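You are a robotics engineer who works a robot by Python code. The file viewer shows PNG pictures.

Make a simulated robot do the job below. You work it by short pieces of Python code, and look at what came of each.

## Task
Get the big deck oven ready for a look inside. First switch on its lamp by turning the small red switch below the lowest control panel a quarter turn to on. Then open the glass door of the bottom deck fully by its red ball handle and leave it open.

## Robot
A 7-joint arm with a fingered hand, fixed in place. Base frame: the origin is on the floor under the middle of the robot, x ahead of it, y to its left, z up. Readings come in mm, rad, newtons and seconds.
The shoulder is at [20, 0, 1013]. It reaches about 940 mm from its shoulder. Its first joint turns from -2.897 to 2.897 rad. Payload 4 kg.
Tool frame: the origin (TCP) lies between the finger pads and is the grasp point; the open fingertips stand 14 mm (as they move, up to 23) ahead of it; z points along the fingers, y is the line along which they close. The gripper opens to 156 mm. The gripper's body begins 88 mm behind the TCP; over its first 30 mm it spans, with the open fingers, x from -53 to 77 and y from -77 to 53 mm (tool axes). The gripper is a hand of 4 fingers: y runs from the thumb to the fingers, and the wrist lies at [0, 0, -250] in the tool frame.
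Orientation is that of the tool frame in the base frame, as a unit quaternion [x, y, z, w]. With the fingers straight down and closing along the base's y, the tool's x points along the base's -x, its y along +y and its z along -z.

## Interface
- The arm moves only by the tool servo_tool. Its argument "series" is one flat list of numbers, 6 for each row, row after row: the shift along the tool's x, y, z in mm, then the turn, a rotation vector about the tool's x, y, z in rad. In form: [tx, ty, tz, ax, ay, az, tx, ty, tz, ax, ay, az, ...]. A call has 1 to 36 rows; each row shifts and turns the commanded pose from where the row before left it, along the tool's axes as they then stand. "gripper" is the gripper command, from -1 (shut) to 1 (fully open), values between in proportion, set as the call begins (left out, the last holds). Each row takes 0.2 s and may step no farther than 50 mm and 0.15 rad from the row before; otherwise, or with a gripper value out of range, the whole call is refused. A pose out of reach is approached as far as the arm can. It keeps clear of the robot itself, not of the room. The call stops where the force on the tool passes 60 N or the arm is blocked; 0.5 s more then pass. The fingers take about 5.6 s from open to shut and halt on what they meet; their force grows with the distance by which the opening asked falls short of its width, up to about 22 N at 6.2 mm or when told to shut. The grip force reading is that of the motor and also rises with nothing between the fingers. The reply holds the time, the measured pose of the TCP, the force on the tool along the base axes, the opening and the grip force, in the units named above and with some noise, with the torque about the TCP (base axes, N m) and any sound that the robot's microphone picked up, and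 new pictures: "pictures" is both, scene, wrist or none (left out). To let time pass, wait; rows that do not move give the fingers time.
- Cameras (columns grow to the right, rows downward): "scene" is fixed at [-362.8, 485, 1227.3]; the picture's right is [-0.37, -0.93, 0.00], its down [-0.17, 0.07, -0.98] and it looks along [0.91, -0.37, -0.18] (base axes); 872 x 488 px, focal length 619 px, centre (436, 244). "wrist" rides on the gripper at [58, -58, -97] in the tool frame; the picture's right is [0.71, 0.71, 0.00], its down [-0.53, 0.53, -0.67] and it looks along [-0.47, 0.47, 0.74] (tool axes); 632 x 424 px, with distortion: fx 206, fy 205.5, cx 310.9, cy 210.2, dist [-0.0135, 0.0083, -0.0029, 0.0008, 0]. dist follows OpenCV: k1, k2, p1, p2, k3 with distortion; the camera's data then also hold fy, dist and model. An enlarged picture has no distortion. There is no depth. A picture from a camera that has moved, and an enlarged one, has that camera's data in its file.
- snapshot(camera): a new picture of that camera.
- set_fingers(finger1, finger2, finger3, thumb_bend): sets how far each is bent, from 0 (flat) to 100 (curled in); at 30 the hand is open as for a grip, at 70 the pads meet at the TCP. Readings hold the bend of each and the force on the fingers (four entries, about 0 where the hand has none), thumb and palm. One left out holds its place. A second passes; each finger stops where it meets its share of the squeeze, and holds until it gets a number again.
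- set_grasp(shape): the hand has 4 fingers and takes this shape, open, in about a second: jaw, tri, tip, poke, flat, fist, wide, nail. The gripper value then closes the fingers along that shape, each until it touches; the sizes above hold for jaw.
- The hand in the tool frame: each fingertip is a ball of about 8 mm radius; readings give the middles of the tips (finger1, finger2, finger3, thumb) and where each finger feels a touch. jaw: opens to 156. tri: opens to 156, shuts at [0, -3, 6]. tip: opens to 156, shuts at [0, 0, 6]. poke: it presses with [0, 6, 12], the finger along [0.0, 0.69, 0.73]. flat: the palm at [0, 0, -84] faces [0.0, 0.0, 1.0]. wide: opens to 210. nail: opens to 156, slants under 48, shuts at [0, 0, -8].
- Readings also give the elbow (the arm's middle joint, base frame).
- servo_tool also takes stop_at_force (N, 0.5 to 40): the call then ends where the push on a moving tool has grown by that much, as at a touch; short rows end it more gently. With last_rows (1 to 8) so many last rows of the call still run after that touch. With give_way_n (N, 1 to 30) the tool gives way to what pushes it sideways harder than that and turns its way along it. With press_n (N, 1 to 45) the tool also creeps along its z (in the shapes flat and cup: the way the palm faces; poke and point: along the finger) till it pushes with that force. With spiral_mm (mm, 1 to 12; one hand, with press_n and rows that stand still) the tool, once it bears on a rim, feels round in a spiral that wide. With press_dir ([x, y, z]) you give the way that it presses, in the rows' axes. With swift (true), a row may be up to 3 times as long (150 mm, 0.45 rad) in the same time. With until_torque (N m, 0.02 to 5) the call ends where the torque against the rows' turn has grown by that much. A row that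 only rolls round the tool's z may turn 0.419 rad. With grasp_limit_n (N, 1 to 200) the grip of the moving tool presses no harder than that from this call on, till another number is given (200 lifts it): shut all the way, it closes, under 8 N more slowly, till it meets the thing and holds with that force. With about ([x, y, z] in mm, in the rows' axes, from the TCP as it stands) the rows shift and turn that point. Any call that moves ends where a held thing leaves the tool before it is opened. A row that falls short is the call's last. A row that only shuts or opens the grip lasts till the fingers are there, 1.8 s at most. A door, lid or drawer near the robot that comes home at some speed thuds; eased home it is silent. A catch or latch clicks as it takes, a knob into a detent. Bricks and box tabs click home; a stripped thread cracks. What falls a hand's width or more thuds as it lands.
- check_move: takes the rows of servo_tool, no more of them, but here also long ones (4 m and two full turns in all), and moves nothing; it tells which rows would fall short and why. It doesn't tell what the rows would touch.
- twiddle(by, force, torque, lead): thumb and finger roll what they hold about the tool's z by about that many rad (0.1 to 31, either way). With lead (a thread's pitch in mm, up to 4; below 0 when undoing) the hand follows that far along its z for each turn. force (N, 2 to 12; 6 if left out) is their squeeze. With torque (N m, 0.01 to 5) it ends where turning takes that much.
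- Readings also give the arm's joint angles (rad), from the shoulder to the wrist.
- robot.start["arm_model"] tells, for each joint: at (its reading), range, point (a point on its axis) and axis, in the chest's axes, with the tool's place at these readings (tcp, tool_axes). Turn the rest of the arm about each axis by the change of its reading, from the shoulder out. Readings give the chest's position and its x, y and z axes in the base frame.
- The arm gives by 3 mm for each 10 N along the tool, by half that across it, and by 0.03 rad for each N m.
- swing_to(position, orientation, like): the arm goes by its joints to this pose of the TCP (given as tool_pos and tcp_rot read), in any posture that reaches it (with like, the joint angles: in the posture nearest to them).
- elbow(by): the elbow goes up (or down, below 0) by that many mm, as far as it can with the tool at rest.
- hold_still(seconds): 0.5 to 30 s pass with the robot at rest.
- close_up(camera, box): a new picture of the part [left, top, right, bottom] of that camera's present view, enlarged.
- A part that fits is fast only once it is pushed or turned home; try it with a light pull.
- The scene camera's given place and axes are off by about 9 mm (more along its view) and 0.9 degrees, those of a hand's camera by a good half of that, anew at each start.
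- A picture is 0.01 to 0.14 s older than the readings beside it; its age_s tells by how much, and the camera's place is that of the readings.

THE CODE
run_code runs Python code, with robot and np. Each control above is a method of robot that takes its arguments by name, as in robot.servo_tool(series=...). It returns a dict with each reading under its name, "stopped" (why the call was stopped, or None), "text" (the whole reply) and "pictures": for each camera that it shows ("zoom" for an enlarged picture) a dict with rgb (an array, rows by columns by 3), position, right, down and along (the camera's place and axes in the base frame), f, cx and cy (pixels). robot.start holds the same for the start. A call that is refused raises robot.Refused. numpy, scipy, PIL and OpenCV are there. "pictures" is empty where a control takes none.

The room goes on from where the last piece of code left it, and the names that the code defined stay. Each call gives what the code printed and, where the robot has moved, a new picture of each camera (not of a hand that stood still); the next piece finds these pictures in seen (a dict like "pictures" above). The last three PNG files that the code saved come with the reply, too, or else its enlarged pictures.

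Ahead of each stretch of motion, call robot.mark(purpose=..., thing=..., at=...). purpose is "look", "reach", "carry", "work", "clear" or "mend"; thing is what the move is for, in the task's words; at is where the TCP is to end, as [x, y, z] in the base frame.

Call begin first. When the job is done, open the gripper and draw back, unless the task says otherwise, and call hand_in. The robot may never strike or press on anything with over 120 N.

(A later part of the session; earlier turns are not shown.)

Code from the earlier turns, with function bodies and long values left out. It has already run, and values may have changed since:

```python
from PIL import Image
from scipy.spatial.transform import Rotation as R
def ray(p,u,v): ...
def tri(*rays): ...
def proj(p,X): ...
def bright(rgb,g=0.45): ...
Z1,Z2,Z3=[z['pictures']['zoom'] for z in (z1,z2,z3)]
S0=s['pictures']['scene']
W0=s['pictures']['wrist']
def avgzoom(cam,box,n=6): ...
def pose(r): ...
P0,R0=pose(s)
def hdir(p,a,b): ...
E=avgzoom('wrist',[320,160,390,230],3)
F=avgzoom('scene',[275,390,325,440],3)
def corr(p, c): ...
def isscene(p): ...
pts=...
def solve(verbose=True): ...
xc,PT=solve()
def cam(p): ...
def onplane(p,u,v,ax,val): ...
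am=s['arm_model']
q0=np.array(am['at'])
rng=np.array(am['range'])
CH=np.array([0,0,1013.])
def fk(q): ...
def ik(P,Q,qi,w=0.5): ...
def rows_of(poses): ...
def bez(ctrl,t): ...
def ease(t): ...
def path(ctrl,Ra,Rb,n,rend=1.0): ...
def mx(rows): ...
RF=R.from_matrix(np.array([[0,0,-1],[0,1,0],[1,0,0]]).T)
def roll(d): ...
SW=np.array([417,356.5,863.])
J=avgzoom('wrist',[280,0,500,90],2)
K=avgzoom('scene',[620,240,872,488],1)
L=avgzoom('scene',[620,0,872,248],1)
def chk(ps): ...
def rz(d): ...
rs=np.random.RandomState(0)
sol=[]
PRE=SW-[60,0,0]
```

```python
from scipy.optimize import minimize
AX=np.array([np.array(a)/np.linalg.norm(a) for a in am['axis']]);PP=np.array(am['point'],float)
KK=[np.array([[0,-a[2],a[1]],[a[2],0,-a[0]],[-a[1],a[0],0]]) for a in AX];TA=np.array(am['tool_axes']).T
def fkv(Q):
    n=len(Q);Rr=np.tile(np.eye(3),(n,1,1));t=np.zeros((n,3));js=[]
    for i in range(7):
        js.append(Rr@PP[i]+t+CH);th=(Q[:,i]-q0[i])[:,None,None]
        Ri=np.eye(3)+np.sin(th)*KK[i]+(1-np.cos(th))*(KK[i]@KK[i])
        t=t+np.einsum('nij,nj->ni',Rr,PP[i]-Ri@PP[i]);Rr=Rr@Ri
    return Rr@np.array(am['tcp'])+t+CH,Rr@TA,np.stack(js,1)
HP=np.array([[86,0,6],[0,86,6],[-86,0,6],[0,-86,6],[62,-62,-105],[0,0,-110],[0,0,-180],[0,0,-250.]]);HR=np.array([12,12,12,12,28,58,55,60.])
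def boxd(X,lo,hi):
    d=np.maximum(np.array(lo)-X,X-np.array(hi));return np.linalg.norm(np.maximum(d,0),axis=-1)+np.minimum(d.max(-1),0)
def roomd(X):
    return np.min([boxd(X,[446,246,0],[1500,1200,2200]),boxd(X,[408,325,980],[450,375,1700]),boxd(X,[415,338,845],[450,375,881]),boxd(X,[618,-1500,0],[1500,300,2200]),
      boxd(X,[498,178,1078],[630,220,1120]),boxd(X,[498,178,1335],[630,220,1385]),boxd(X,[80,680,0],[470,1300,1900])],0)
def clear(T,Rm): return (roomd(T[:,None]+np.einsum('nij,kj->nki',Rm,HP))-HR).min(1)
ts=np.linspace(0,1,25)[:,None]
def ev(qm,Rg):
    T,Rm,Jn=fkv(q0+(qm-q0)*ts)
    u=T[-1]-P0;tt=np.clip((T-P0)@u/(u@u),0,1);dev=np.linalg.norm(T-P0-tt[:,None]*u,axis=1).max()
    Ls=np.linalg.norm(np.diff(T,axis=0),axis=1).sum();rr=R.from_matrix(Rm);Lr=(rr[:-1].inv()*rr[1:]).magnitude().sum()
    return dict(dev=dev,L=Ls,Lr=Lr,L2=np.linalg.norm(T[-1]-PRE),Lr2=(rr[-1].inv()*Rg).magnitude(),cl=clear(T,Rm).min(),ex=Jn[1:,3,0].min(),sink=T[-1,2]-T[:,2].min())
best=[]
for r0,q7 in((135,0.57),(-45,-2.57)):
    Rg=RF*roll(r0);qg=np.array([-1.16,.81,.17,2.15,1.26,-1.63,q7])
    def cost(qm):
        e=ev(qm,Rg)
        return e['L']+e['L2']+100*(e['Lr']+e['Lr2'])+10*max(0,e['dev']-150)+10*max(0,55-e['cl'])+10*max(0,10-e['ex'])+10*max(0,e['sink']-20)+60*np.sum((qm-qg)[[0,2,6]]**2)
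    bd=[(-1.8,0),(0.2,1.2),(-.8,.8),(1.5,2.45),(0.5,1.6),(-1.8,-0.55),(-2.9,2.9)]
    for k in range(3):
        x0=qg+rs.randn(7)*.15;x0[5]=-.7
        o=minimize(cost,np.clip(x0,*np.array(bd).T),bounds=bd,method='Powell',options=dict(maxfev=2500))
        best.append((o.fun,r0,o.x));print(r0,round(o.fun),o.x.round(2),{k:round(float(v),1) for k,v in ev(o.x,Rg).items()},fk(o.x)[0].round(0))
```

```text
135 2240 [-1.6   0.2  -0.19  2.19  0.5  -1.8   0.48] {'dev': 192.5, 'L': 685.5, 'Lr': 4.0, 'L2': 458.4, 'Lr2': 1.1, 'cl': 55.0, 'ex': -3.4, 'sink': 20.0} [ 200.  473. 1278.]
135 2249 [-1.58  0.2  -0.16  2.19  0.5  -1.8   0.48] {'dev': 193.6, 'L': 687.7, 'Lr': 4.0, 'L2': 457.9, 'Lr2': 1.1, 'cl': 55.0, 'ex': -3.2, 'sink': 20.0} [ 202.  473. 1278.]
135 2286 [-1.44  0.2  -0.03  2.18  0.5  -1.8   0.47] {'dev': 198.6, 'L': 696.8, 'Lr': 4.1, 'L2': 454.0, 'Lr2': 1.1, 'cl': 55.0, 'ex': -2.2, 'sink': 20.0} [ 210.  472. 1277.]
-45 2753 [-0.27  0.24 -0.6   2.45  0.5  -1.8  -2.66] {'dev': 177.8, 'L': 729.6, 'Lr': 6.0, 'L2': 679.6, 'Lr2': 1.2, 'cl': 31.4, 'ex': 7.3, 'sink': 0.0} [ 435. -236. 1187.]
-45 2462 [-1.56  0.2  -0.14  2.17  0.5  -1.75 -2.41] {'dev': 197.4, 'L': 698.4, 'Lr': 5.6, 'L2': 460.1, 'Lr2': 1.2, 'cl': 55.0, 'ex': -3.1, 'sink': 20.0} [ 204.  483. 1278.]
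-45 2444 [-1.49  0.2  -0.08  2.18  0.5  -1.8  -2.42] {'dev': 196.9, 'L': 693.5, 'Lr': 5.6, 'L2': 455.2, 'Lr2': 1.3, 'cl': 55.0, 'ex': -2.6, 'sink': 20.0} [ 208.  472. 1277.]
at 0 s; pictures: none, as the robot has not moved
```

```python
def seg(qa,qb):
    T,Rm,Jn=fkv(qa+(qb-qa)*ts);Pa=T[0]
    u=T[-1]-Pa;tt=np.clip((T-Pa)@u/(u@u+1e-9),0,1);dev=np.linalg.norm(T-Pa-tt[:,None]*u,axis=1).max()
    Ls=np.linalg.norm(np.diff(T,axis=0),axis=1).sum()
    Lr=np.arccos(np.clip((np.einsum('nij,nij->n',Rm[:-1],Rm[1:])-1)/2,-1,1)).sum()
    return dict(dev=dev,L=Ls,Lr=Lr,cl=clear(T,Rm).min(),ex=Jn[1:,3,0].min(),sink=min(T[0,2],T[-1,2])-T[:,2].min())
U_,_,V_=np.linalg.svd(TA);TA=U_@V_
res2=[]
for r0,q7 in((135,0.57),(45,-1.0),(225,2.14),(-45,-2.57)):
    qg,_=ik(SW-[85,0,-20],RF*roll(r0),np.array([-1.16,.81,.17,2.15,1.26,-1.63,q7]))
    for q6hi in(0.6,-0.35):
        def cost(qm):
            c=0
            for e in(seg(q0,qm),seg(qm,qg)):
                c+=e['L']+100*e['Lr']+10*max(0,e['dev']-150)+10*max(0,55-e['cl'])+10*max(0,8-e['ex'])+10*max(0,e['sink']-20)
            return c+3*(np.sum((qm-q0)**2)+np.sum((qm-qg)**2))
        bd=[(-1.8,-.3),(0.05,1.2),(-.8,.8),(1.5,2.45),(-2.8,1.6),(-1.8,q6hi),(-2.9,2.9)]
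        o=minimize(cost,np.array([-.9,.2,0,2.1,-1,-.4,1.0]),bounds=bd,method='SLSQP',options=dict(maxiter=150))
        res2.append((o.fun,r0,o.x,qg));p,r,_=fk(o.x)
        print(r0,round(o.fun),o.x.round(2),p.round(0),r.apply([0,0,1]).round(2))
        for e in(seg(q0,o.x),seg(o.x,qg)):print('    ',{k:round(float(v),1) for k,v in e.items()})
```

```text
135 1665 [-0.66  0.17  0.8   2.45  0.11 -1.76  0.41] [ 130.  476. 1211.] [0.28 0.69 0.66]
     {'dev': 150.0, 'L': 631.3, 'Lr': 3.6, 'cl': 55.0, 'ex': 3.4, 'sink': 0.0}
     {'dev': 68.8, 'L': 435.0, 'Lr': 1.4, 'cl': 55.0, 'ex': 73.5, 'sink': 0.0}
135 1661 [-0.69  0.17  0.76  2.45  0.12 -1.8   0.44] [ 138.  467. 1217.] [0.29 0.66 0.69]
     {'dev': 150.0, 'L': 624.9, 'Lr': 3.7, 'cl': 55.0, 'ex': 3.0, 'sink': 0.0}
     {'dev': 67.8, 'L': 432.5, 'Lr': 1.4, 'cl': 55.0, 'ex': 72.4, 'sink': 0.0}
45 2332 [-0.3   0.31  0.67  2.23 -1.35 -0.43  0.81] [231. 501. 914.] [-0.05  0.82 -0.57]
     {'dev': 150.0, 'L': 658.2, 'Lr': 1.8, 'cl': -16.2, 'ex': 8.4, 'sink': 0.0}
     {'dev': 92.9, 'L': 404.4, 'Lr': 2.3, 'cl': 47.2, 'ex': 104.7, 'sink': 0.0}
45 2333 [-0.3   0.27  0.69  2.21 -1.31 -0.4   0.93] [238. 509. 933.] [-0.01  0.83 -0.56]
     {'dev': 150.0, 'L': 653.3, 'Lr': 1.9, 'cl': -16.3, 'ex': 8.1, 'sink': 0.0}
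     {'dev': 84.5, 'L': 403.6, 'Lr': 2.3, 'cl': 47.3, 'ex': 104.7, 'sink': 0.0}
225 1819 [-0.39  0.13  0.54  2.45 -1.07 -1.53  1.78] [  97.  457. 1119.] [-0.43  0.86  0.29]
     {'dev': 48.6, 'L': 497.6, 'Lr': 2.4, 'cl': 55.1, 'ex': 4.6, 'sink': 0.0}
     {'dev': 143.9, 'L': 489.6, 'Lr': 2.1, 'cl': 25.2, 'ex': 87.8, 'sink': 0.0}
225 1723 [-0.51  0.35  0.16  2.45 -1.04 -1.8   1.45] [ 208.  410. 1083.] [-0.2   0.88  0.42]
     {'dev': 61.0, 'L': 427.2, 'Lr': 2.6, 'cl': 55.0, 'ex': 7.9, 'sink': 0.0}
     {'dev': 118.2, 'L': 362.5, 'Lr': 1.9, 'cl': 10.8, 'ex': 104.7, 'sink': 0.0}
-45 1900 [-1.69  0.17 -0.52  2.45 -0.31 -1.31 -1.79] [ 154.  525. 1095.] [0.07 0.97 0.23]
     {'dev': 149.9, 'L': 623.8, 'Lr': 3.8, 'cl': 55.1, 'ex': -5.3, 'sink': 0.0}
     {'dev': 76.1, 'L': 371.7, 'Lr': 1.6, 'cl': 42.3, 'ex': 28.3, 'sink': 0.0}
-45 1977 [-1.58  0.18 -0.8   2.45 -1.09 -1.34 -1.1 ] [ 169.  460. 1029.] [-0.25  0.97 -0.06]
     {'dev': 81.8, 'L': 513.9, 'Lr': 2.8, 'cl': 55.0, 'ex': -4.1, 'sink': 0.0}
     {'dev': 127.6, 'L': 398.3, 'Lr': 2.2, 'cl': 20.3, 'ex': 46.4, 'sink': 0.0}
at 0 s; pictures: none, as the robot has not moved
```

```python
res3=[]
for r0,q7 in((135,0.57),(-45,-2.57),(45,-1.0)):
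    qg,_=ik(SW-[85,0,-10],RF*roll(r0),np.array([-1.16,.81,.17,2.15,1.26,-1.63,q7]))
    def cost(x):
        Q=[q0,x[:7],x[7:],qg];c=0
        for a,b in zip(Q[:-1],Q[1:]):
            e=seg(a,b)
            c+=e['L']+100*e['Lr']+.5*max(0,e['dev']-140)**2+.5*max(0,58-e['cl'])**2+2*max(0,8-e['ex'])**2+.5*max(0,e['sink']-20)**2+3*np.sum((a-b)**2)
        return c
    bd=[(-1.8,-.3),(0.05,1.2),(-.8,.8),(1.3,2.45),(-2.8,1.6),(-1.8,.5),(-2.9,2.9)]+[(-1.8,-.3),(0.05,1.2),(-.8,.8),(1.5,2.45),(0.2,1.6),(-1.8,-.5),(-2.9,2.9)]
    for k in range(2):
        o=minimize(cost,np.r_[[-.9,.2,.3,2.1,-2.2,-.6,2.0],[-1,.5,.2,2.3,.6,-.6,q7+.3]]+rs.randn(14)*.1*k,bounds=bd,method='SLSQP',options=dict(maxiter=200))
        Q=[q0,o.x[:7],o.x[7:],qg];res3.append((o.fun,r0,Q));print(r0,round(o.fun))
        for a,b in zip(Q[:-1],Q[1:]):
            p,r,_=fk(b);print('    ',b.round(2),p.round(0),r.apply([0,0,1]).round(2),{k:round(float(v),1) for k,v in seg(a,b).items()})
```

```text
135 1124
     [-0.65  0.38 -0.47  2.45 -1.59 -1.8   0.82] [244. 295. 988.] [-0.3   0.95  0.04] {'dev': 24.7, 'L': 367.1, 'Lr': 2.0, 'cl': 57.5, 'ex': 7.5, 'sink': 0.0}
     [-1.66  0.95 -0.35  2.45  0.72 -1.76  1.08] [278. 398. 874.] [0.7  0.68 0.2 ] {'dev': 68.4, 'L': 242.5, 'Lr': 1.1, 'cl': 56.8, 'ex': 8.0, 'sink': 0.0}
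     [-1.19  0.78  0.21  2.18  1.32 -1.67  0.56] [332. 357. 873.] [1. 0. 0.] {'dev': 7.4, 'L': 70.3, 'Lr': 0.8, 'cl': 57.0, 'ex': 12.7, 'sink': 0.1}
135 1148
     [-0.56  0.31 -0.23  2.45 -1.38 -1.8   0.82] [ 250.  336. 1044.] [-0.24  0.95  0.21] {'dev': 35.4, 'L': 358.8, 'Lr': 2.2, 'cl': 56.9, 'ex': 6.9, 'sink': 0.0}
     [-0.64  0.75  0.65  2.45  0.42 -1.8   0.42] [284. 430. 922.] [0.79 0.61 0.08] {'dev': 70.2, 'L': 222.4, 'Lr': 1.3, 'cl': 57.2, 'ex': 141.7, 'sink': 0.0}
     [-1.19  0.78  0.21  2.18  1.32 -1.67  0.56] [332. 357. 873.] [1. 0. 0.] {'dev': 18.3, 'L': 109.4, 'Lr': 0.7, 'cl': 57.0, 'ex': 106.7, 'sink': 0.0}
-45 1239
     [-0.49  0.31 -0.22  2.45 -1.51 -1.61 -0.51] [253. 327. 986.] [-0.24  0.97 -0.01] {'dev': 36.7, 'L': 391.1, 'Lr': 2.2, 'cl': 57.5, 'ex': 7.3, 'sink': 0.0}
     [-1.67  0.78 -0.38  2.45  0.62 -1.6  -1.55] [279. 432. 903.] [0.7  0.7  0.14] {'dev': 52.8, 'L': 204.1, 'Lr': 1.5, 'cl': 56.5, 'ex': 8.0, 'sink': 0.0}
     [-1.19  0.78  0.21  2.18  1.32 -1.67 -2.58] [332. 357. 873.] [1. 0. 0.] {'dev': 15.1, 'L': 103.3, 'Lr': 1.0, 'cl': 57.1, 'ex': 12.2, 'sink': 0.0}
-45 1262
     [-0.37  0.6  -0.25  2.45 -1.63 -1.74 -0.52] [247. 275. 913.] [-0.23  0.97  0.03] {'dev': 36.3, 'L': 421.9, 'Lr': 2.3, 'cl': 57.6, 'ex': 10.0, 'sink': 0.0}
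     [-1.6   1.05 -0.31  2.45  0.71 -1.8  -0.94] [284. 376. 836.] [0.72 0.68 0.14] {'dev': 35.0, 'L': 209.0, 'Lr': 1.4, 'cl': 56.5, 'ex': 22.6, 'sink': 8.4}
     [-1.19  0.78  0.21  2.18  1.32 -1.67 -2.58] [332. 357. 873.] [1. 0. 0.] {'dev': 7.1, 'L': 65.7, 'Lr': 1.3, 'cl': 57.0, 'ex': 26.9, 'sink': 0.0}
45 1179
     [-0.87  0.39 -0.65  2.45 -1.45 -1.8  -0.4 ] [260. 314. 993.] [-0.23  0.97  0.02] {'dev': 33.0, 'L': 374.7, 'Lr': 2.3, 'cl': 57.1, 'ex': 6.3, 'sink': 0.0}
     [-0.5   0.86  0.71  2.45  0.2  -1.8  -1.25] [287. 435. 906.] [0.74 0.67 0.08] {'dev': 41.1, 'L': 181.7, 'Lr': 1.2, 'cl': 57.0, 'ex': 139.7, 'sink': 0.0}
     [-1.19  0.78  0.21  2.18  1.32 -1.67 -1.01] [332. 357. 873.] [1. 0. 0.] {'dev': 30.1, 'L': 119.8, 'Lr': 0.8, 'cl': 57.4, 'ex': 106.7, 'sink': 10.4}
45 1160
     [-0.74  0.44 -0.51  2.45 -1.59 -1.73 -0.14] [228. 308. 950.] [-0.34  0.94 -0.06] {'dev': 35.4, 'L': 412.0, 'Lr': 2.1, 'cl': 57.2, 'ex': 7.7, 'sink': 0.0}
     [-1.66  0.99 -0.41  2.45  0.66 -1.72 -0.28] [293. 394. 861.] [0.7  0.7  0.15] {'dev': 53.1, 'L': 216.0, 'Lr': 1.2, 'cl': 56.7, 'ex': 7.9, 'sink': 0.0}
     [-1.19  0.78  0.21  2.18  1.32 -1.67 -1.01] [332. 357. 873.] [1. 0. 0.] {'dev': 9.0, 'L': 59.6, 'Lr': 0.8, 'cl': 56.9, 'ex': 12.8, 'sink': 0.0}
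at 0 s; pictures: none, as the robot has not moved
```

```python
print('table',[onplane(S0,620,302,2,z).round(0) for z in(850,900,950)],onplane(W0,198,13,2,0).round(0),onplane(W0,165,12,2,0).round(0))
RS=RF*roll(135);PRE=SW-[65,0,0]
qg,_=ik(SW-[85,0,-10],RS,np.array([-1.16,.81,.17,2.15,1.26,-1.63,.57]))
def cost(x):
    Q=[q0,x[:7],x[7:],qg];c=0
    for i,(a,b) in enumerate(zip(Q[:-1],Q[1:])):
        e=seg(a,b)
        c+=e['L']+100*e['Lr']+.5*max(0,(58 if i==0 else 25)-e['cl'])**2+2*max(0,(8 if i==0 else 70)-e['ex'])**2+.5*max(0,e['sink']-5)**2+3*np.sum((a-b)**2)
    return c
bd=[(-1.8,-.3),(0.05,1.2),(-.5,.5),(1.3,2.36),(-2.8,1.6),(-1.65,.5),(-2.9,2.9)]+[(-1.8,-.3),(0.05,1.2),(-.5,.5),(1.5,2.4),(0.2,1.6),(-1.65,-.5),(-2.9,2.9)]
o=minimize(cost,np.r_[[-.6,.35,-.3,2.3,-1.6,-1.6,.9],[-1.1,.8,0,2.35,.6,-1.5,.7]],bounds=bd,method='SLSQP',options=dict(maxiter=200))
Q=[q0,o.x[:7],o.x[7:],qg]
for a,b in zip(Q[:-1],Q[1:]):
    p,r,j=fk(b);print(b.round(2),p.round(0),r.apply([0,0,1]).round(2),'wrist',j[5].round(0),{k:round(float(v),1) for k,v in seg(a,b).items()})
qm=Q[1];T,Rm,Jn=fkv(q0+(qm-q0)*ts)
for i in range(0,25,2):print(T[i].round(0),Rm[i][:,2].round(2),'elb',Jn[i,3].round(0),'wr',Jn[i,5].round(0),clear(T,Rm)[i].round(0))
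```

```text
table [array([ 823., -471.,  850.]), array([ 669., -346.,  900.]), array([ 514., -221.,  950.])] [ 617. -394.    0.] [ 726. -505.    0.]
[-0.35  0.26 -0.17  2.36 -1.73 -1.65  1.33] [ 258.  297. 1009.] [-0.36  0.93 -0.05] wrist [ 348.   63. 1022.] {'dev': 20.0, 'L': 348.0, 'Lr': 1.8, 'cl': 55.7, 'ex': 7.3, 'sink': 0.0}
[-1.44  0.87 -0.38  2.4   0.41 -1.64  1.22] [342. 408. 868.] [0.7  0.71 0.09] wrist [167. 231. 844.] {'dev': 73.8, 'L': 269.9, 'Lr': 1.3, 'cl': 23.8, 'ex': 69.8, 'sink': 0.0}
[-1.19  0.78  0.21  2.18  1.32 -1.67  0.56] [332. 357. 873.] [1. 0. 0.] wrist [ 82. 356. 873.] {'dev': 19.5, 'L': 70.8, 'Lr': 0.9, 'cl': 24.4, 'ex': 71.6, 'sink': 0.0}
[ 325.   78. 1264.] [ 0.  0. -1.] elb [   9.   86. 1329.] wr [ 325.   78. 1514.] 134.0
[ 325.   91. 1243.] [-0.05  0.15 -0.99] elb [   7.   68. 1334.] wr [ 338.   53. 1490.] 132.0
[ 324.  107. 1222.] [-0.12  0.3  -0.95] elb [   9.   51. 1337.] wr [ 354.   32. 1459.] 120.0
[ 321.  125. 1202.] [-0.2   0.43 -0.88] elb [  15.   35. 1339.] wr [ 371.   18. 1423.] 99.0
[ 318.  145. 1183.] [-0.28  0.54 -0.79] elb [  24.   22. 1340.] wr [ 387.    9. 1382.] 79.0
[ 314.  166. 1164.] [-0.35  0.64 -0.69] elb [  35.   11. 1340.] wr [ 401.    7. 1337.] 64.0
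[ 309.  188. 1146.] [-0.41  0.71 -0.57] elb [  48.    4. 1340.] wr [ 411.    9. 1289.] 56.0
[ 303.  209. 1127.] [-0.45  0.77 -0.45] elb [  63.    0. 1338.] wr [ 416.   16. 1240.] 58.0
[ 296.  230. 1108.] [-0.47  0.82 -0.33] elb [  79.   -0. 1336.] wr [ 414.   26. 1191.] 63.0
[ 288.  250. 1087.] [-0.47  0.85 -0.23] elb [  94.    3. 1332.] wr [ 407.   37. 1144.] 56.0
[ 279.  268. 1063.] [-0.45  0.88 -0.14] elb [ 109.   11. 1328.] wr [ 392.   48. 1099.] 59.0
[ 269.  284. 1037.] [-0.41  0.91 -0.08] elb [ 123.   21. 1324.] wr [ 372.   57. 1058.] 69.0
[ 258.  297. 1009.] [-0.36  0.93 -0.05] elb [ 134.   35. 1318.] wr [ 348.   63. 1022.] 83.0
at 0 s; pictures: none, as the robot has not moved
```

```python
p,r_,_=fk(qm)
robot.mark(purpose='reach',thing='small red lamp switch',at=[float(v) for v in SW+[3,0,0]])
def show(r):
    print({k:v for k,v in r.items() if k not in('pictures','text','chest position','chest axes')})
r=robot.swing_to(position=[float(v) for v in p],orientation=[float(v) for v in r_.as_quat()],like=[float(v) for v in qm]);show(r)
```

```text
{'stopped': None, 'clock': 3.9, 'tool_pos': [257.7, 297.3, 1009.6], 'tcp_rot': [0.163, 0.707, 0.57, -0.386], 'ft_force': [-0.6, 0.1, 0.3], 'ft_torque': [-0.01, 0.0, 0.02], 'gripper_width': 155.8, 'grasp_force': 0.1, 'shape': 'jaw', 'bend': [30.0, 30.0, 30.0, 30.0], 'finger forces': [0.0, 0.0, 0.0, 0.0, 0.1, 0.0], 'fingertips': [[85.8, -0.1, 5.8], [0.1, 85.9, 5.9], [-85.9, 0.3, 6.3], [-0.5, -85.1, 5.9]], 'joint angles': [-0.325, 0.262, -0.138, 2.356, -1.737, -1.644, 1.333], 'elbow': [134.6, 31.2, 1316.8]}
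at 4 s; pictures: scene, wrist
```

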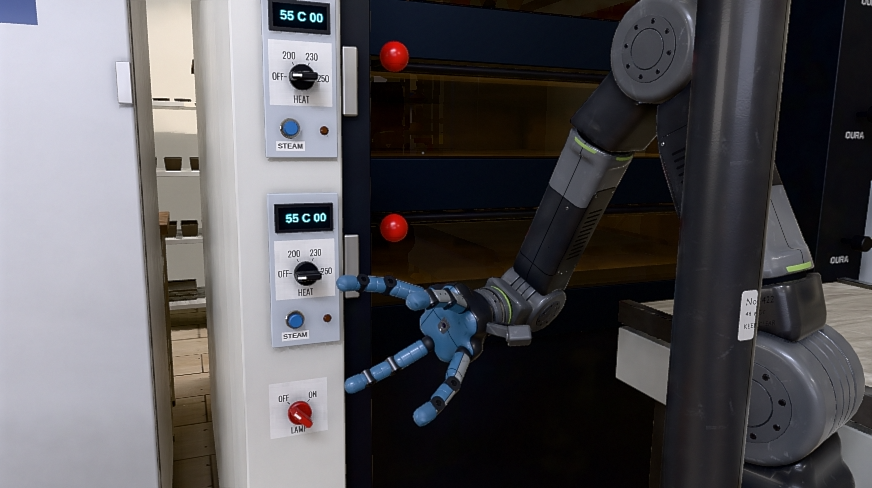

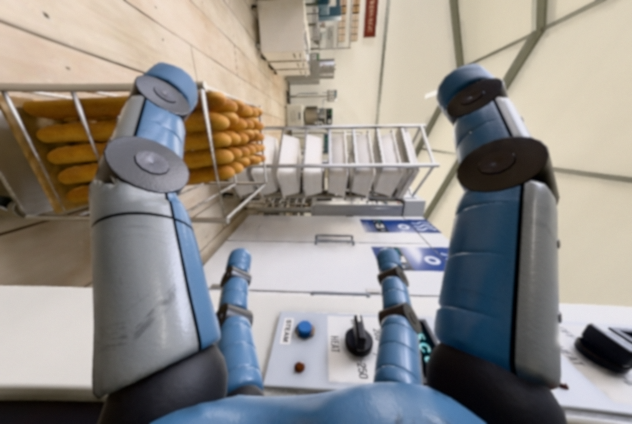

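```python
W1=seen['wrist'];P1,R1=pose(r);q1=np.array(r['joint angles'])
print('steam pred',proj(cam(W1),PT['steam']),'led',proj(cam(W1),PT['led']))
M=avgzoom('wrist',[255,300,395,400],2);Image.fromarray(M['rgb'].astype(np.uint8)).resize((1264,842),Image.LANCZOS).save('a.png')
PRE=SW-[45,0,0]
def sim(ps,q):
    out=[]
    for p,r in ps[1:]:
        q,e=ik(p,r,q);out.append((q,e))
    return out
for ctrl in([P1,[275,420,960],[320,400,875],PRE],[P1,[290,460,950],[330,430,875],PRE],[P1,[280,370,930],[320,370,865],PRE]):
    ps=path(ctrl,R1,RS,18)
    ps2=ps+path([PRE,SW+[3,0,0]],RS,RS,2)[1:]+path([SW+[3,0,0]]*2,RS,RS*roll(90),6)[1:]
    print(mx(rows_of(ps)),chk(ps2)[:200])
    for (p,rr),(q,e) in list(zip(ps2[1:],sim(ps2,q1)))[1::2]:
        j=fk(q)[2];print('   ',p.round(0),q.round(2),round(e,1),j[3].round(0),j[5].round(0))
```

```text
steam pred [305.02736349 325.06326204] led [299.50882469 364.63608926]
(18, np.float64(16.9), np.float64(0.134)) row 5, 6, 7, 8, 9, 10, 11, 12, 13, 14, 15, 16, 17, 18, 19, 20, 21, 22, 23, 24, 25, 26 (row 5: joint 4 at its end (1 is at the shoulder); short by 12.0 mm and 0.087 rad; another posture of the arm reac
    [262. 322. 998.] [-0.36  0.24 -0.11  2.44 -1.56 -1.53  1.28] 0.0 [ 127.   36. 1321.] [ 318.   78. 1011.]
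    [269. 349. 981.] [-0.42  0.23 -0.05  2.55 -1.27 -1.42  1.16] 0.0 [ 123.   44. 1321.] [277.  99. 994.]
    [280. 372. 959.] [ 0.59  0.7   1.1   2.57 -1.   -0.9   0.64] 18.7 [ 224.  -96. 1250.] [250. 133. 966.]
    [294. 386. 934.] [ 0.53  1.25  1.18  2.57 -0.49 -0.96 -0.19] 29.3 [ 308. -129. 1104.] [206. 178. 930.]
    [310. 390. 910.] [ 0.52  1.94  1.21  2.57 -0.44 -1.26 -0.92] 12.8 [ 298. -117.  884.] [147. 215. 911.]
    [328. 386. 890.] [ 0.36  2.06  1.21  2.49 -0.56 -1.6  -0.97] 0.0 [295. -67. 848.] [118. 250. 895.]
    [346. 376. 875.] [ 0.18  2.06  1.25  2.36 -0.59 -1.88 -0.92] 0.0 [304. -15. 850.] [109. 294. 878.]
    [361. 366. 867.] [ 0.11  2.06  1.28  2.24 -0.6  -2.01 -0.89] 12.3 [305.   5. 851.] [122. 322. 866.]
    [372. 356. 863.] [ 0.12  2.06  1.3   2.18 -0.6  -2.01 -0.87] 37.6 [305.   1. 851.] [146. 331. 859.]
    [420. 356. 863.] [ 0.09  2.06  1.36  2.09 -0.56 -2.01 -0.87] 7.4 [306.  10. 853.] [174. 352. 862.]
    [420. 356. 863.] [ 0.09  2.06  1.36  2.09 -0.56 -2.01 -0.4 ] 7.4 [306.  10. 853.] [174. 352. 862.]
    [420. 356. 863.] [ 0.09  2.06  1.36  2.09 -0.56 -2.01  0.24] 7.4 [306.  10. 853.] [174. 352. 862.]
    [420. 356. 863.] [ 0.09  2.06  1.36  2.09 -0.56 -2.01  0.7 ] 7.4 [306.  10. 853.] [174. 352. 862.]
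(18, np.float64(21.1), np.float64(0.134)) row 7, 8, 9, 10, 11, 12, 13, 14, 15, 16, 17, 18, 19, 20 (row 7: joint 4 at its end (1 is at the shoulder); short by 15.0 mm and 0.14 rad; another posture of the arm reaches the last pose)
    [265. 330. 996.] [-0.37  0.25 -0.1   2.43 -1.54 -1.52  1.28] 0.0 [ 131.   40. 1319.] [ 321.   86. 1009.]
    [275. 366. 977.] [-0.44  0.27 -0.03  2.51 -1.22 -1.4   1.15] 0.0 [ 131.   52. 1317.] [283. 116. 990.]
    [288. 395. 955.] [-0.41  0.33  0.2   2.57 -0.8  -1.3   0.93] 1.7 [ 147.   62. 1309.] [239. 151. 966.]
    [303. 412. 930.] [ 0.1   0.69  0.89  2.57 -0.38 -1.23  0.35] 5.1 [ 247.    7. 1250.] [195. 192. 938.]
    [319. 415. 907.] [-0.09  0.85  0.89  2.53 -0.02 -1.52  0.16] 0.0 [ 276.   53. 1211.] [151. 230. 915.]
    [335. 406. 888.] [-0.23  1.01  0.9   2.43  0.21 -1.78  0.09] 0.0 [ 294.   94. 1167.] [125. 270. 894.]
    [350. 390. 875.] [-0.31  1.13  0.92  2.31  0.37 -1.98  0.07] 0.0 [ 301.  120. 1131.] [114. 307. 878.]
    [363. 372. 867.] [-0.48  1.06  0.8   2.21  0.68 -2.01  0.25] 0.0 [ 270.  162. 1150.] [115. 337. 868.]
    [372. 356. 863.] [-0.57  1.03  0.73  2.13  0.87 -2.01  0.33] 0.0 [ 254.  180. 1156.] [122. 356. 863.]
    [420. 356. 863.] [-0.52  1.01  0.68  2.08  0.79 -1.9   0.29] 0.0 [ 262.  165. 1161.] [170. 356. 863.]
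    [420. 356. 863.] [-0.44  1.07  0.77  2.08  0.71 -1.95  0.69] 0.0 [ 280.  151. 1145.] [170. 356. 863.]
    [420. 356. 863.] [-0.37  1.14  0.85  2.08  0.62 -2.01  1.26] 0.0 [ 296.  136. 1126.] [170. 356. 863.]
    [420. 356. 863.] [-0.37  1.14  0.85  2.08  0.62 -2.01  1.72] 0.0 [ 296.  136. 1126.] [170. 356. 863.]
(18, np.float64(16.0), np.float64(0.134)) row 5, 6, 7, 8, 9, 10, 11, 12, 13, 14, 15, 16, 17, 18, 19, 20, 21, 22, 23, 24, 25, 26 (row 5: joint 4 at its end (1 is at the shoulder); short by 14.0 mm and 0.105 rad; another posture of the arm reac
    [263. 312. 992.] [-0.34  0.25 -0.12  2.45 -1.58 -1.55  1.26] 0.0 [ 133.   35. 1319.] [ 319.   68. 1006.]
    [271. 329. 970.] [-0.38  0.27 -0.08  2.56 -1.32 -1.46  1.12] 0.0 [ 135.   43. 1317.] [279.  79. 982.]
    [282. 344. 944.] [ 0.77  0.93  1.14  2.57 -1.19 -0.75  0.57] 24.7 [ 238. -163. 1196.] [260. 105. 948.]
    [296. 356. 919.] [ 0.69  1.4   1.12  2.57 -0.69 -0.82 -0.23] 39.7 [ 290. -181. 1053.] [219. 146. 905.]
    [312. 362. 897.] [ 0.68  2.02  1.09  2.57 -0.57 -1.14 -0.94] 26.9 [ 264. -153.  856.] [155. 196. 884.]
    [329. 363. 880.] [ 0.47  2.06  1.12  2.54 -0.61 -1.56 -0.96] 0.0 [285. -97. 846.] [119. 227. 886.]
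    [346. 362. 870.] [ 0.24  2.06  1.2   2.39 -0.62 -1.87 -0.91] 0.0 [302. -32. 848.] [110. 279. 873.]
    [361. 359. 864.] [ 0.13  2.06  1.26  2.26 -0.61 -2.01 -0.89] 11.9 [305.  -1. 850.] [122. 316. 864.]
    [372. 356. 863.] [ 0.12  2.06  1.3   2.18 -0.6  -2.01 -0.87] 37.6 [305.   1. 851.] [146. 331. 859.]
    [420. 356. 863.] [ 0.09  2.06  1.36  2.09 -0.56 -2.01 -0.87] 7.4 [306.  10. 853.] [174. 352. 862.]
    [420. 356. 863.] [ 0.09  2.06  1.36  2.09 -0.56 -2.01 -0.4 ] 7.4 [306.  10. 853.] [174. 352. 862.]
    [420. 356. 863.] [ 0.09  2.06  1.36  2.09 -0.56 -2.01  0.24] 7.4 [306.  10. 853.] [174. 352. 862.]
    [420. 356. 863.] [ 0.09  2.06  1.36  2.09 -0.56 -2.01  0.7 ] 7.4 [306.  10. 853.] [174. 352. 862.]
at 4 s; pictures: scene, wrist, a.png
```

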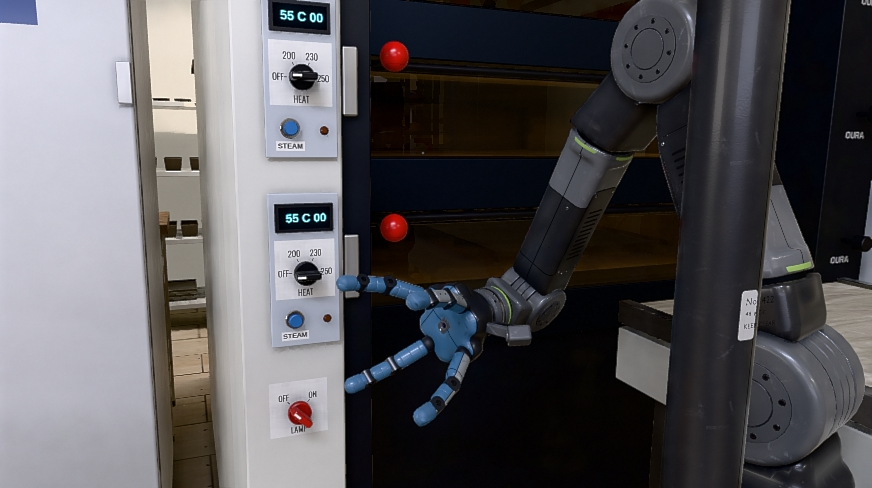

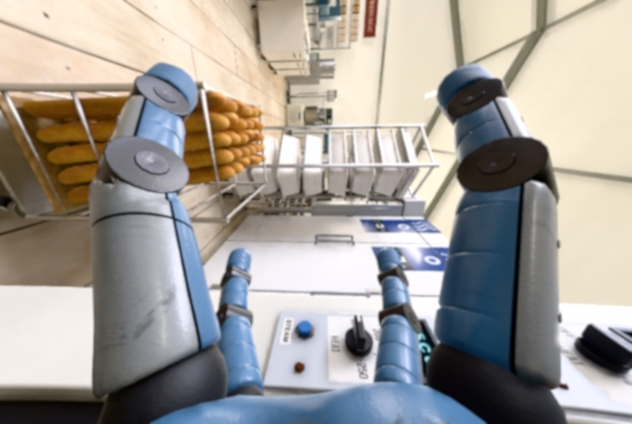

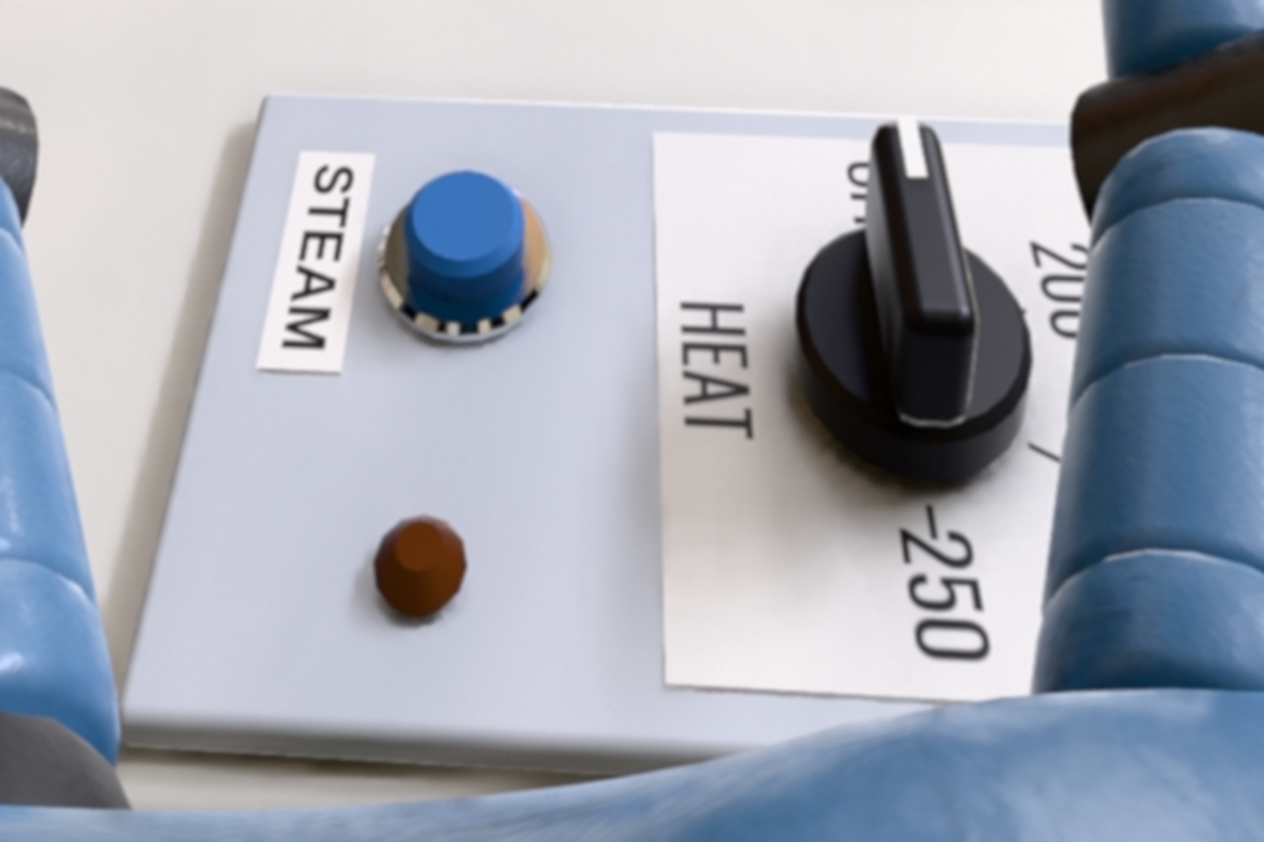

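```python
pts['steam'].append((M,465/2,216/2));pts['led'].append((M,420/2,563/2))
pts['heatBR']=[(Z2,192,400),(M,666/2,685/2),(E,516/2,711/2)]
pts['heatBL']=[(Z2,40,411),(M,654/2,133/2)]
xc,PT=solve()
SH=np.array([20,0,1013.])
def wpath(Pa,Ra,Pb,Rb,n,dip=0,lead=1.0,up=0):
    wa=Pa-Ra.apply([0,0,250])-SH;wb=Pb-Rb.apply([0,0,250])-SH
    ca=np.array([np.hypot(*wa[:2]),np.arctan2(wa[1],wa[0]),wa[2]]);cb=np.array([np.hypot(*wb[:2]),np.arctan2(wb[1],wb[0]),wb[2]])
    rv=(Ra.inv()*Rb).as_rotvec();out=[]
    for i in range(n+1):
        t=ease(i/n);c=ca+(cb-ca)*t;c[0]-=dip*4*t*(1-t);c[2]+=up*4*t*(1-t)
        rr=Ra*R.from_rotvec(rv*t**lead)
        out.append((SH+[c[0]*np.cos(c[1]),c[0]*np.sin(c[1]),c[2]]+rr.apply([0,0,250]),rr))
    return out
for dip,lead in((40,1.0),(30,1.1),(20,1.15),(0,1.2)):
    ps=wpath(P1,R1,PRE,RS,18,dip,lead,5)
    ps2=ps+path([PRE,SW+[3,0,0]],RS,RS,2)[1:]+path([SW+[3,0,0]]*2,RS,RS*roll(90),6)[1:]
    print(dip,lead,mx(rows_of(ps)),chk(ps2)[:200])
    for (p,rr),(q,e) in list(zip(ps[1:],sim(ps,q1)))[1::2]:
        j=fk(q)[2];print('   ',p.round(0),q.round(2),round(e,1),j[3].round(0),j[5].round(0),clear(p[None],rr.as_matrix()[None]).round(0))
```

```text
scene [ 0.9 -5.8  7.7] [ 0.64 -0.15 -0.88] wrist [-0.6 -2.8  0.6] [ 0.18  0.14 -0.  ] yaw 0.29
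ball [ 518.4  198.7 1098.9] [4.2 1.  1.9]
lever [ 623.6  199.5 1097.9] [5.6 1.3 2.3]
plTR [447.7 317.3 906.9] [3.9 1.4 3.6]
plTL [448.3 394.4 906.3] [4.1 2.  3.6]
plBR [447.2 317.5 829.9] [4.1 1.5 4.4]
mark [416.  362.9 870.6] [3.7 1.8 3.9]
steam [433.1 359.9 994.7] [3.5 1.7 2.6]
led [440.2 316.9 992.6] [3.7 1.3 2.6]
hTL [ 459.3  287.5 1100.5] [3.7 1.1 1.7]
hBR [ 461.   268.8 1011.8] [3.8 1.1 2.5]
heatBR [ 441.3  305.9 1022.8] [3.6 1.2 2.3]
heatBL [ 441.1  383.2 1022.8] [3.5 1.9 2.3]
[ 0.1 -1.   0.8  0.9 -0.2 -1.3 -0.2 -0.8  0.2  0.4  0.4 -0.  -0.  -0.1
 -0.  -0.1  0.3  0.4  0.1  0.8 -0.1 -0.1 -0.  -0.2  0.3  0.3  0.2  1.4
 -0.3 -0.2 -0.2 -1.   0.   0.   0.   0.  -0.1  0.4  0.5 -0.   0.2  0.3
  0.2 -0.2 -0.4  0.1 -0.1 -0.2 -0.  -0.  -0.  -0.  -0.1 -0.1 -0.1 -0.3
 -0.  -0.8 -0.3 -0.1 -0.2 -0.5 -0.1  0.4  0.3  0.1  0.2 -0.1  0.2 -0.1
  0.1 -0.1 -0.5  0.1  0.1 -0.1  0.6  0.2 -0.1  1.1  0.9 -0.1 -0.5 -0.2]
40 1.0 (18, np.float64(25.3), np.float64(0.134)) every row is in reach
fingertips at the last pose, as now bent (base frame): [[426.0, 295.0, 923.0], [426.0, 295.0, 802.0], [426.0, 416.0, 801.0], [426.0, 416.0, 923.0]]
    [277. 331. 999.] [-0.37  0.27 -0.1   2.39 -1.54 -1.53  1.3 ] 0.0 [ 136.   41. 1317.] [ 334.   88. 1012.] [60.]
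    [306. 369. 985.] [-0.43  0.3  -0.05  2.41 -1.26 -1.39  1.22] 0.0 [ 140.   53. 1313.] [314. 119. 998.] [28.]
    [342. 399. 968.] [-0.5   0.35  0.02  2.43 -0.89 -1.28  1.08] 0.0 [ 148.   71. 1306.] [290. 154. 980.] [8.]
    [377. 415. 949.] [-0.59  0.42  0.07  2.42 -0.47 -1.25  0.9 ] 0.0 [ 156.   95. 1295.] [264. 192. 959.] [-1.]
    [403. 416. 929.] [-0.69  0.51  0.13  2.39 -0.03 -1.29  0.73] 0.0 [ 164.  124. 1280.] [235. 230. 937.] [-20.]
    [415. 404. 909.] [-0.77  0.6   0.2   2.34  0.37 -1.39  0.6 ] 0.0 [ 169.  155. 1261.] [205. 268. 914.] [-20.]
    [410. 387. 891.] [-0.84  0.7   0.27  2.27  0.7  -1.52  0.53] 0.0 [ 172.  183. 1239.] [174. 304. 894.] [-3.]
    [393. 370. 875.] [-0.89  0.79  0.33  2.2   0.95 -1.65  0.5 ] 0.0 [ 172.  206. 1218.] [145. 334. 876.] [26.]
    [372. 357. 863.] [-0.93  0.86  0.37  2.13  1.12 -1.75  0.5 ] 0.0 [ 171.  223. 1200.] [122. 356. 863.] [56.]
30 1.1 (18, np.float64(26.6), np.float64(0.139)) every row is in reach
fingertips at the last pose, as now bent (base frame): [[426.0, 295.0, 923.0], [426.0, 295.0, 802.0], [426.0, 416.0, 802.0], [426.0, 416.0, 923.0]]
    [272. 330. 999.] [-0.37  0.28 -0.1   2.38 -1.57 -1.54  1.31] 0.0 [ 137.   41. 1316.] [ 336.   89. 1012.] [66.]
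    [298. 370. 985.] [-0.43  0.31 -0.04  2.39 -1.31 -1.41  1.24] 0.0 [ 143.   54. 1312.] [319. 121. 998.] [37.]
    [333. 406. 968.] [-0.5   0.36  0.02  2.4  -0.96 -1.29  1.11] 0.0 [ 152.   73. 1304.] [298. 158. 980.] [22.]
    [369. 428. 948.] [-0.59  0.43  0.08  2.39 -0.54 -1.24  0.93] 0.0 [ 160.   98. 1293.] [272. 198. 959.] [5.]
    [399. 433. 928.] [-0.69  0.52  0.13  2.36 -0.09 -1.27  0.75] 0.0 [ 166.  127. 1278.] [242. 237. 937.] [-17.]
    [413. 421. 909.] [-0.78  0.61  0.19  2.31  0.32 -1.36  0.61] 0.0 [ 170.  157. 1259.] [210. 275. 914.] [-21.]
    [410. 399. 890.] [-0.84  0.7   0.26  2.25  0.67 -1.5   0.52] 0.0 [ 172.  184. 1238.] [177. 309. 894.] [-5.]
    [393. 376. 875.] [-0.89  0.79  0.32  2.19  0.94 -1.64  0.5 ] 0.0 [ 172.  207. 1217.] [146. 337. 876.] [25.]
    [372. 357. 863.] [-0.93  0.86  0.37  2.13  1.13 -1.75  0.5 ] 0.0 [ 170.  223. 1201.] [122. 356. 863.] [56.]
20 1.15 (18, np.float64(27.8), np.float64(0.141)) every row is in reach
fingertips at the last pose, as now bent (base frame): [[426.0, 295.0, 923.0], [426.0, 295.0, 802.0], [426.0, 416.0, 802.0], [426.0, 416.0, 923.0]]
    [271. 330. 999.] [-0.37  0.28 -0.1   2.37 -1.58 -1.55  1.31] 0.0 [ 139.   42. 1316.] [ 339.   89. 1012.] [67.]
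    [298. 372. 985.] [-0.43  0.32 -0.04  2.38 -1.34 -1.42  1.25] 0.0 [ 146.   56. 1310.] [325. 123. 998.] [39.]
    [332. 411. 968.] [-0.5   0.38  0.02  2.37 -1.   -1.29  1.13] 0.0 [ 155.   75. 1302.] [305. 163. 980.] [28.]
    [369. 437. 948.] [-0.59  0.45  0.08  2.36 -0.58 -1.23  0.95] 0.0 [ 163.  100. 1290.] [279. 204. 959.] [4.]
    [399. 444. 928.] [-0.69  0.53  0.13  2.33 -0.12 -1.24  0.76] 0.0 [ 169.  130. 1275.] [249. 245. 937.] [-19.]
    [415. 433. 908.] [-0.78  0.62  0.19  2.28  0.3  -1.34  0.61] 0.0 [ 171.  159. 1257.] [215. 282. 914.] [-23.]
    [412. 408. 890.] [-0.85  0.71  0.26  2.23  0.66 -1.48  0.52] 0.0 [ 171.  186. 1237.] [179. 314. 894.] [-7.]
    [394. 380. 874.] [-0.9   0.79  0.32  2.18  0.93 -1.63  0.49] 0.0 [ 171.  208. 1217.] [147. 340. 876.] [24.]
    [372. 357. 863.] [-0.93  0.85  0.37  2.13  1.13 -1.75  0.5 ] 0.0 [ 169.  223. 1201.] [122. 356. 863.] [56.]
0 1.2 (18, np.float64(30.4), np.float64(0.144)) every row is in reach
fingertips at the last pose, as now bent (base frame): [[426.0, 295.0, 923.0], [426.0, 295.0, 802.0], [426.0, 416.0, 801.0], [426.0, 416.0, 923.0]]
    [274. 331. 999.] [-0.37  0.29 -0.1   2.35 -1.59 -1.56  1.32] 0.0 [ 142.   43. 1314.] [ 344.   91. 1012.] [64.]
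    [303. 376. 985.] [-0.43  0.34 -0.04  2.34 -1.36 -1.43  1.27] 0.0 [ 152.   58. 1307.] [336. 128. 998.] [36.]
    [340. 420. 967.] [-0.5   0.41  0.02  2.32 -1.03 -1.29  1.16] 0.0 [ 163.   79. 1298.] [319. 171. 980.] [21.]
    [378. 452. 948.] [-0.59  0.48  0.07  2.29 -0.62 -1.2   0.98] 0.0 [ 170.  105. 1285.] [295. 216. 959.] [-4.]
    [407. 463. 928.] [-0.7   0.56  0.12  2.26 -0.16 -1.21  0.77] 0.0 [ 173.  135. 1270.] [262. 259. 937.] [-28.]
    [421. 451. 908.] [-0.8   0.64  0.18  2.23  0.28 -1.3   0.61] 0.0 [ 172.  165. 1252.] [224. 296. 914.] [-30.]
    [415. 422. 890.] [-0.87  0.72  0.24  2.19  0.65 -1.46  0.51] 0.0 [ 170.  190. 1234.] [185. 325. 894.] [-11.]
    [396. 386. 874.] [-0.91  0.79  0.31  2.16  0.93 -1.62  0.49] 0.0 [ 168.  210. 1216.] [149. 345. 876.] [21.]
    [372. 357. 863.] [-0.94  0.85  0.35  2.13  1.14 -1.74  0.51] 0.0 [ 167.  225. 1202.] [122. 356. 863.] [56.]
at 4 s; pictures: scene, wrist
```

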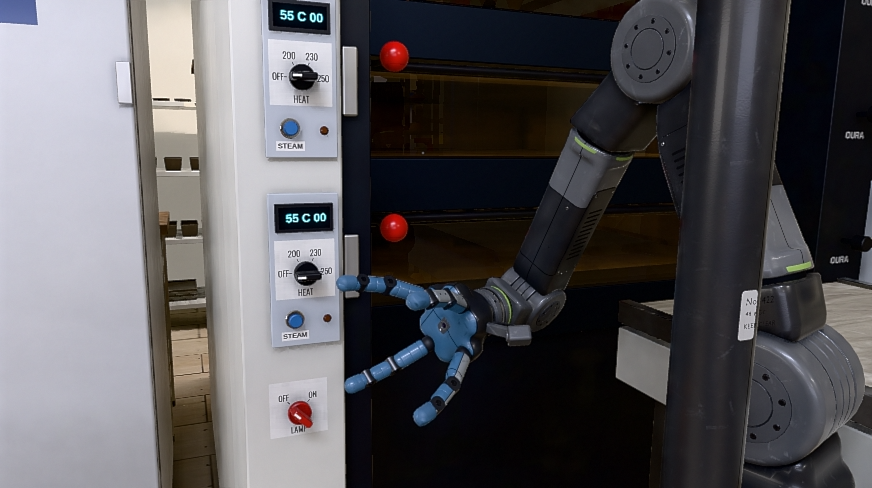

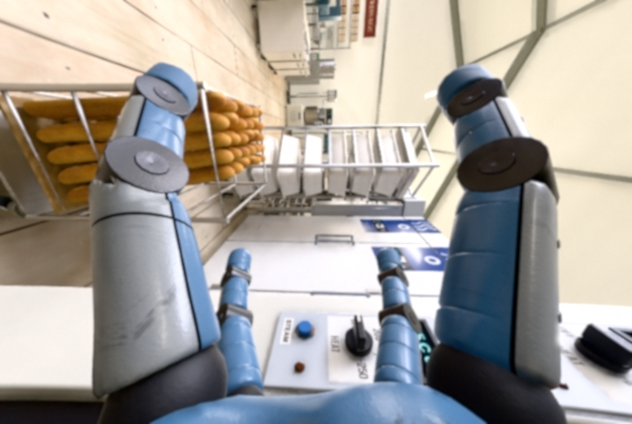

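```python
SW=onplane(F,437.5,232,0,438.);print(SW);SW[0]=417
PRE=SW-[45,0,0]
for dip,lead in((55,1.4),(55,1.6),(60,1.5),(50,1.8)):
    ps=wpath(P1,R1,PRE,RS,20,dip,lead,0)
    ps2=ps+path([PRE,SW+[3,0,0]],RS,RS,2)[1:]+path([SW+[3,0,0]]*2,RS,RS*roll(90),6)[1:]
    print(dip,lead,mx(rows_of(ps)),chk(ps2)[:200])
    for (p,rr),(q,e) in list(zip(ps[1:],sim(ps,q1)))[1::2]:
        j=fk(q)[2];print('   ',p.round(0),q.round(2),round(e,1),j[3].round(0),j[5].round(0),clear(p[None],rr.as_matrix()[None]).round(0))
```

```text
[438.         356.07797734 863.85817708]
55 1.4 (20, np.float64(21.8), np.float64(0.138)) every row is in reach
fingertips at the last pose, as now bent (base frame): [[426.0, 294.0, 924.0], [426.0, 294.0, 802.0], [426.0, 416.0, 802.0], [426.0, 416.0, 924.0]]
    [252. 321. 999.] [-0.36  0.26 -0.1   2.39 -1.64 -1.58  1.3 ] 0.0 [ 134.   39. 1318.] [ 332.   84. 1013.] [88.]
    [254. 353. 986.] [-0.41  0.28 -0.06  2.43 -1.47 -1.48  1.24] 0.0 [ 137.   49. 1315.] [311. 110. 999.] [83.]
    [268. 387. 969.] [-0.47  0.32  0.    2.46 -1.21 -1.39  1.14] 0.0 [ 143.   63. 1310.] [288. 138. 982.] [71.]
    [294. 417. 951.] [-0.54  0.38  0.06  2.47 -0.88 -1.32  1.01] 0.0 [ 152.   83. 1301.] [263. 168. 963.] [55.]
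    [328. 434. 933.] [-0.62  0.46  0.12  2.45 -0.49 -1.3   0.86] 0.0 [ 161.  107. 1289.] [239. 201. 943.] [37.]
    [363. 436. 915.] [-0.7   0.54  0.18  2.41 -0.08 -1.34  0.71] 0.0 [ 169.  134. 1273.] [214. 235. 924.] [16.]
    [387. 423. 899.] [-0.77  0.63  0.24  2.35  0.3  -1.42  0.6 ] 0.0 [ 174.  160. 1254.] [190. 269. 905.] [-4.]
    [395. 401. 884.] [-0.82  0.72  0.31  2.28  0.64 -1.54  0.52] 0.0 [ 177.  184. 1234.] [165. 303. 888.] [9.]
    [388. 376. 872.] [-0.86  0.8   0.37  2.2   0.91 -1.67  0.49] 0.0 [ 179.  204. 1215.] [141. 333. 874.] [29.]
    [372. 356. 864.] [-0.89  0.86  0.41  2.14  1.1  -1.77  0.49] 0.0 [ 179.  219. 1198.] [122. 356. 864.] [56.]
55 1.6 (20, np.float64(22.5), np.float64(0.147)) every row is in reach
fingertips at the last pose, as now bent (base frame): [[426.0, 295.0, 924.0], [426.0, 294.0, 802.0], [426.0, 416.0, 802.0], [426.0, 416.0, 924.0]]
    [247. 319. 999.] [-0.36  0.26 -0.1   2.39 -1.65 -1.59  1.3 ] 0.0 [ 134.   39. 1318.] [ 332.   84. 1013.] [92.]
    [244. 350. 985.] [-0.41  0.28 -0.06  2.43 -1.51 -1.5   1.24] 0.0 [ 137.   49. 1315.] [311. 110. 999.] [94.]
    [251. 385. 969.] [-0.47  0.32  0.    2.46 -1.28 -1.41  1.16] 0.0 [ 143.   63. 1310.] [288. 138. 982.] [88.]
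    [272. 418. 951.] [-0.54  0.38  0.06  2.47 -0.97 -1.33  1.03] 0.0 [ 152.   83. 1301.] [263. 168. 963.] [77.]
    [306. 442. 932.] [-0.62  0.46  0.12  2.45 -0.59 -1.3   0.88] 0.0 [ 162.  106. 1289.] [239. 201. 943.] [59.]
    [344. 449. 914.] [-0.7   0.54  0.18  2.41 -0.18 -1.33  0.73] 0.0 [ 169.  133. 1273.] [214. 235. 924.] [34.]
    [375. 438. 898.] [-0.76  0.63  0.24  2.35  0.23 -1.41  0.61] 0.0 [ 174.  160. 1254.] [190. 269. 905.] [10.]
    [390. 412. 884.] [-0.82  0.72  0.31  2.28  0.59 -1.53  0.52] 0.0 [ 178.  184. 1234.] [165. 303. 888.] [10.]
    [387. 382. 872.] [-0.85  0.8   0.37  2.2   0.89 -1.66  0.49] 0.0 [ 180.  204. 1214.] [141. 333. 874.] [26.]
    [372. 356. 864.] [-0.88  0.87  0.42  2.14  1.1  -1.78  0.49] 0.0 [ 181.  218. 1198.] [122. 356. 864.] [56.]
60 1.5 (20, np.float64(21.9), np.float64(0.142)) every row is in reach
fingertips at the last pose, as now bent (base frame): [[426.0, 294.0, 924.0], [426.0, 294.0, 802.0], [426.0, 416.0, 802.0], [426.0, 416.0, 924.0]]
    [248. 320. 999.] [-0.36  0.26 -0.1   2.4  -1.65 -1.58  1.3 ] 0.0 [ 134.   39. 1318.] [ 331.   84. 1013.] [92.]
    [246. 351. 986.] [-0.41  0.28 -0.06  2.44 -1.49 -1.49  1.24] 0.0 [ 136.   49. 1316.] [309. 109. 999.] [92.]
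    [256. 385. 969.] [-0.47  0.32  0.    2.47 -1.25 -1.4   1.15] 0.0 [ 142.   63. 1311.] [284. 136. 982.] [83.]
    [279. 415. 951.] [-0.54  0.38  0.06  2.48 -0.92 -1.33  1.02] 0.0 [ 151.   82. 1302.] [259. 166. 963.] [68.]
    [313. 435. 932.] [-0.62  0.45  0.12  2.47 -0.54 -1.31  0.87] 0.0 [ 160.  105. 1290.] [235. 197. 943.] [47.]
    [350. 439. 915.] [-0.7   0.54  0.18  2.43 -0.13 -1.34  0.72] 0.0 [ 168.  132. 1274.] [211. 231. 924.] [24.]
    [379. 427. 898.] [-0.76  0.63  0.24  2.36  0.26 -1.42  0.61] 0.0 [ 174.  159. 1255.] [188. 266. 905.] [-0.]
    [392. 404. 884.] [-0.81  0.72  0.31  2.28  0.61 -1.54  0.53] 0.0 [ 178.  183. 1234.] [164. 301. 888.] [10.]
    [387. 378. 872.] [-0.85  0.8   0.37  2.2   0.9  -1.67  0.49] 0.0 [ 180.  203. 1214.] [141. 332. 874.] [28.]
    [372. 356. 864.] [-0.88  0.87  0.42  2.14  1.1  -1.78  0.49] 0.0 [ 181.  218. 1198.] [122. 356. 864.] [56.]
50 1.8 (20, np.float64(23.4), np.float64(0.155)) every row is in reach
fingertips at the last pose, as now bent (base frame): [[426.0, 294.0, 924.0], [426.0, 294.0, 802.0], [426.0, 416.0, 802.0], [426.0, 416.0, 924.0]]
    [246. 319. 999.] [-0.36  0.27 -0.1   2.39 -1.66 -1.59  1.3 ] 0.0 [ 135.   40. 1317.] [ 333.   84. 1013.] [94.]
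    [239. 349. 985.] [-0.41  0.29 -0.06  2.42 -1.53 -1.51  1.25] 0.0 [ 139.   50. 1315.] [314. 110. 999.] [100.]
    [242. 385. 969.] [-0.47  0.33  0.    2.45 -1.33 -1.42  1.17] 0.0 [ 145.   64. 1309.] [291. 140. 982.] [94.]
    [258. 421. 950.] [-0.54  0.39  0.06  2.45 -1.04 -1.34  1.05] 0.0 [ 154.   84. 1300.] [267. 171. 963.] [90.]
    [289. 450. 932.] [-0.62  0.46  0.12  2.44 -0.68 -1.3   0.91] 0.0 [ 163.  107. 1288.] [243. 204. 943.] [79.]
    [329. 462. 914.] [-0.7   0.55  0.18  2.4  -0.26 -1.31  0.75] 0.0 [ 170.  134. 1272.] [217. 238. 924.] [46.]
    [365. 453. 897.] [-0.77  0.64  0.24  2.34  0.16 -1.39  0.62] 0.0 [ 174.  161. 1253.] [192. 273. 905.] [20.]
    [386. 425. 883.] [-0.82  0.72  0.31  2.27  0.55 -1.51  0.52] 0.0 [ 178.  185. 1233.] [166. 306. 888.] [11.]
    [386. 389. 872.] [-0.85  0.8   0.37  2.2   0.86 -1.66  0.48] 0.0 [ 180.  204. 1214.] [141. 334. 874.] [24.]
    [372. 356. 864.] [-0.88  0.87  0.42  2.14  1.1  -1.78  0.48] 0.0 [ 181.  218. 1198.] [122. 356. 864.] [56.]
at 4 s; pictures: scene, wrist
```

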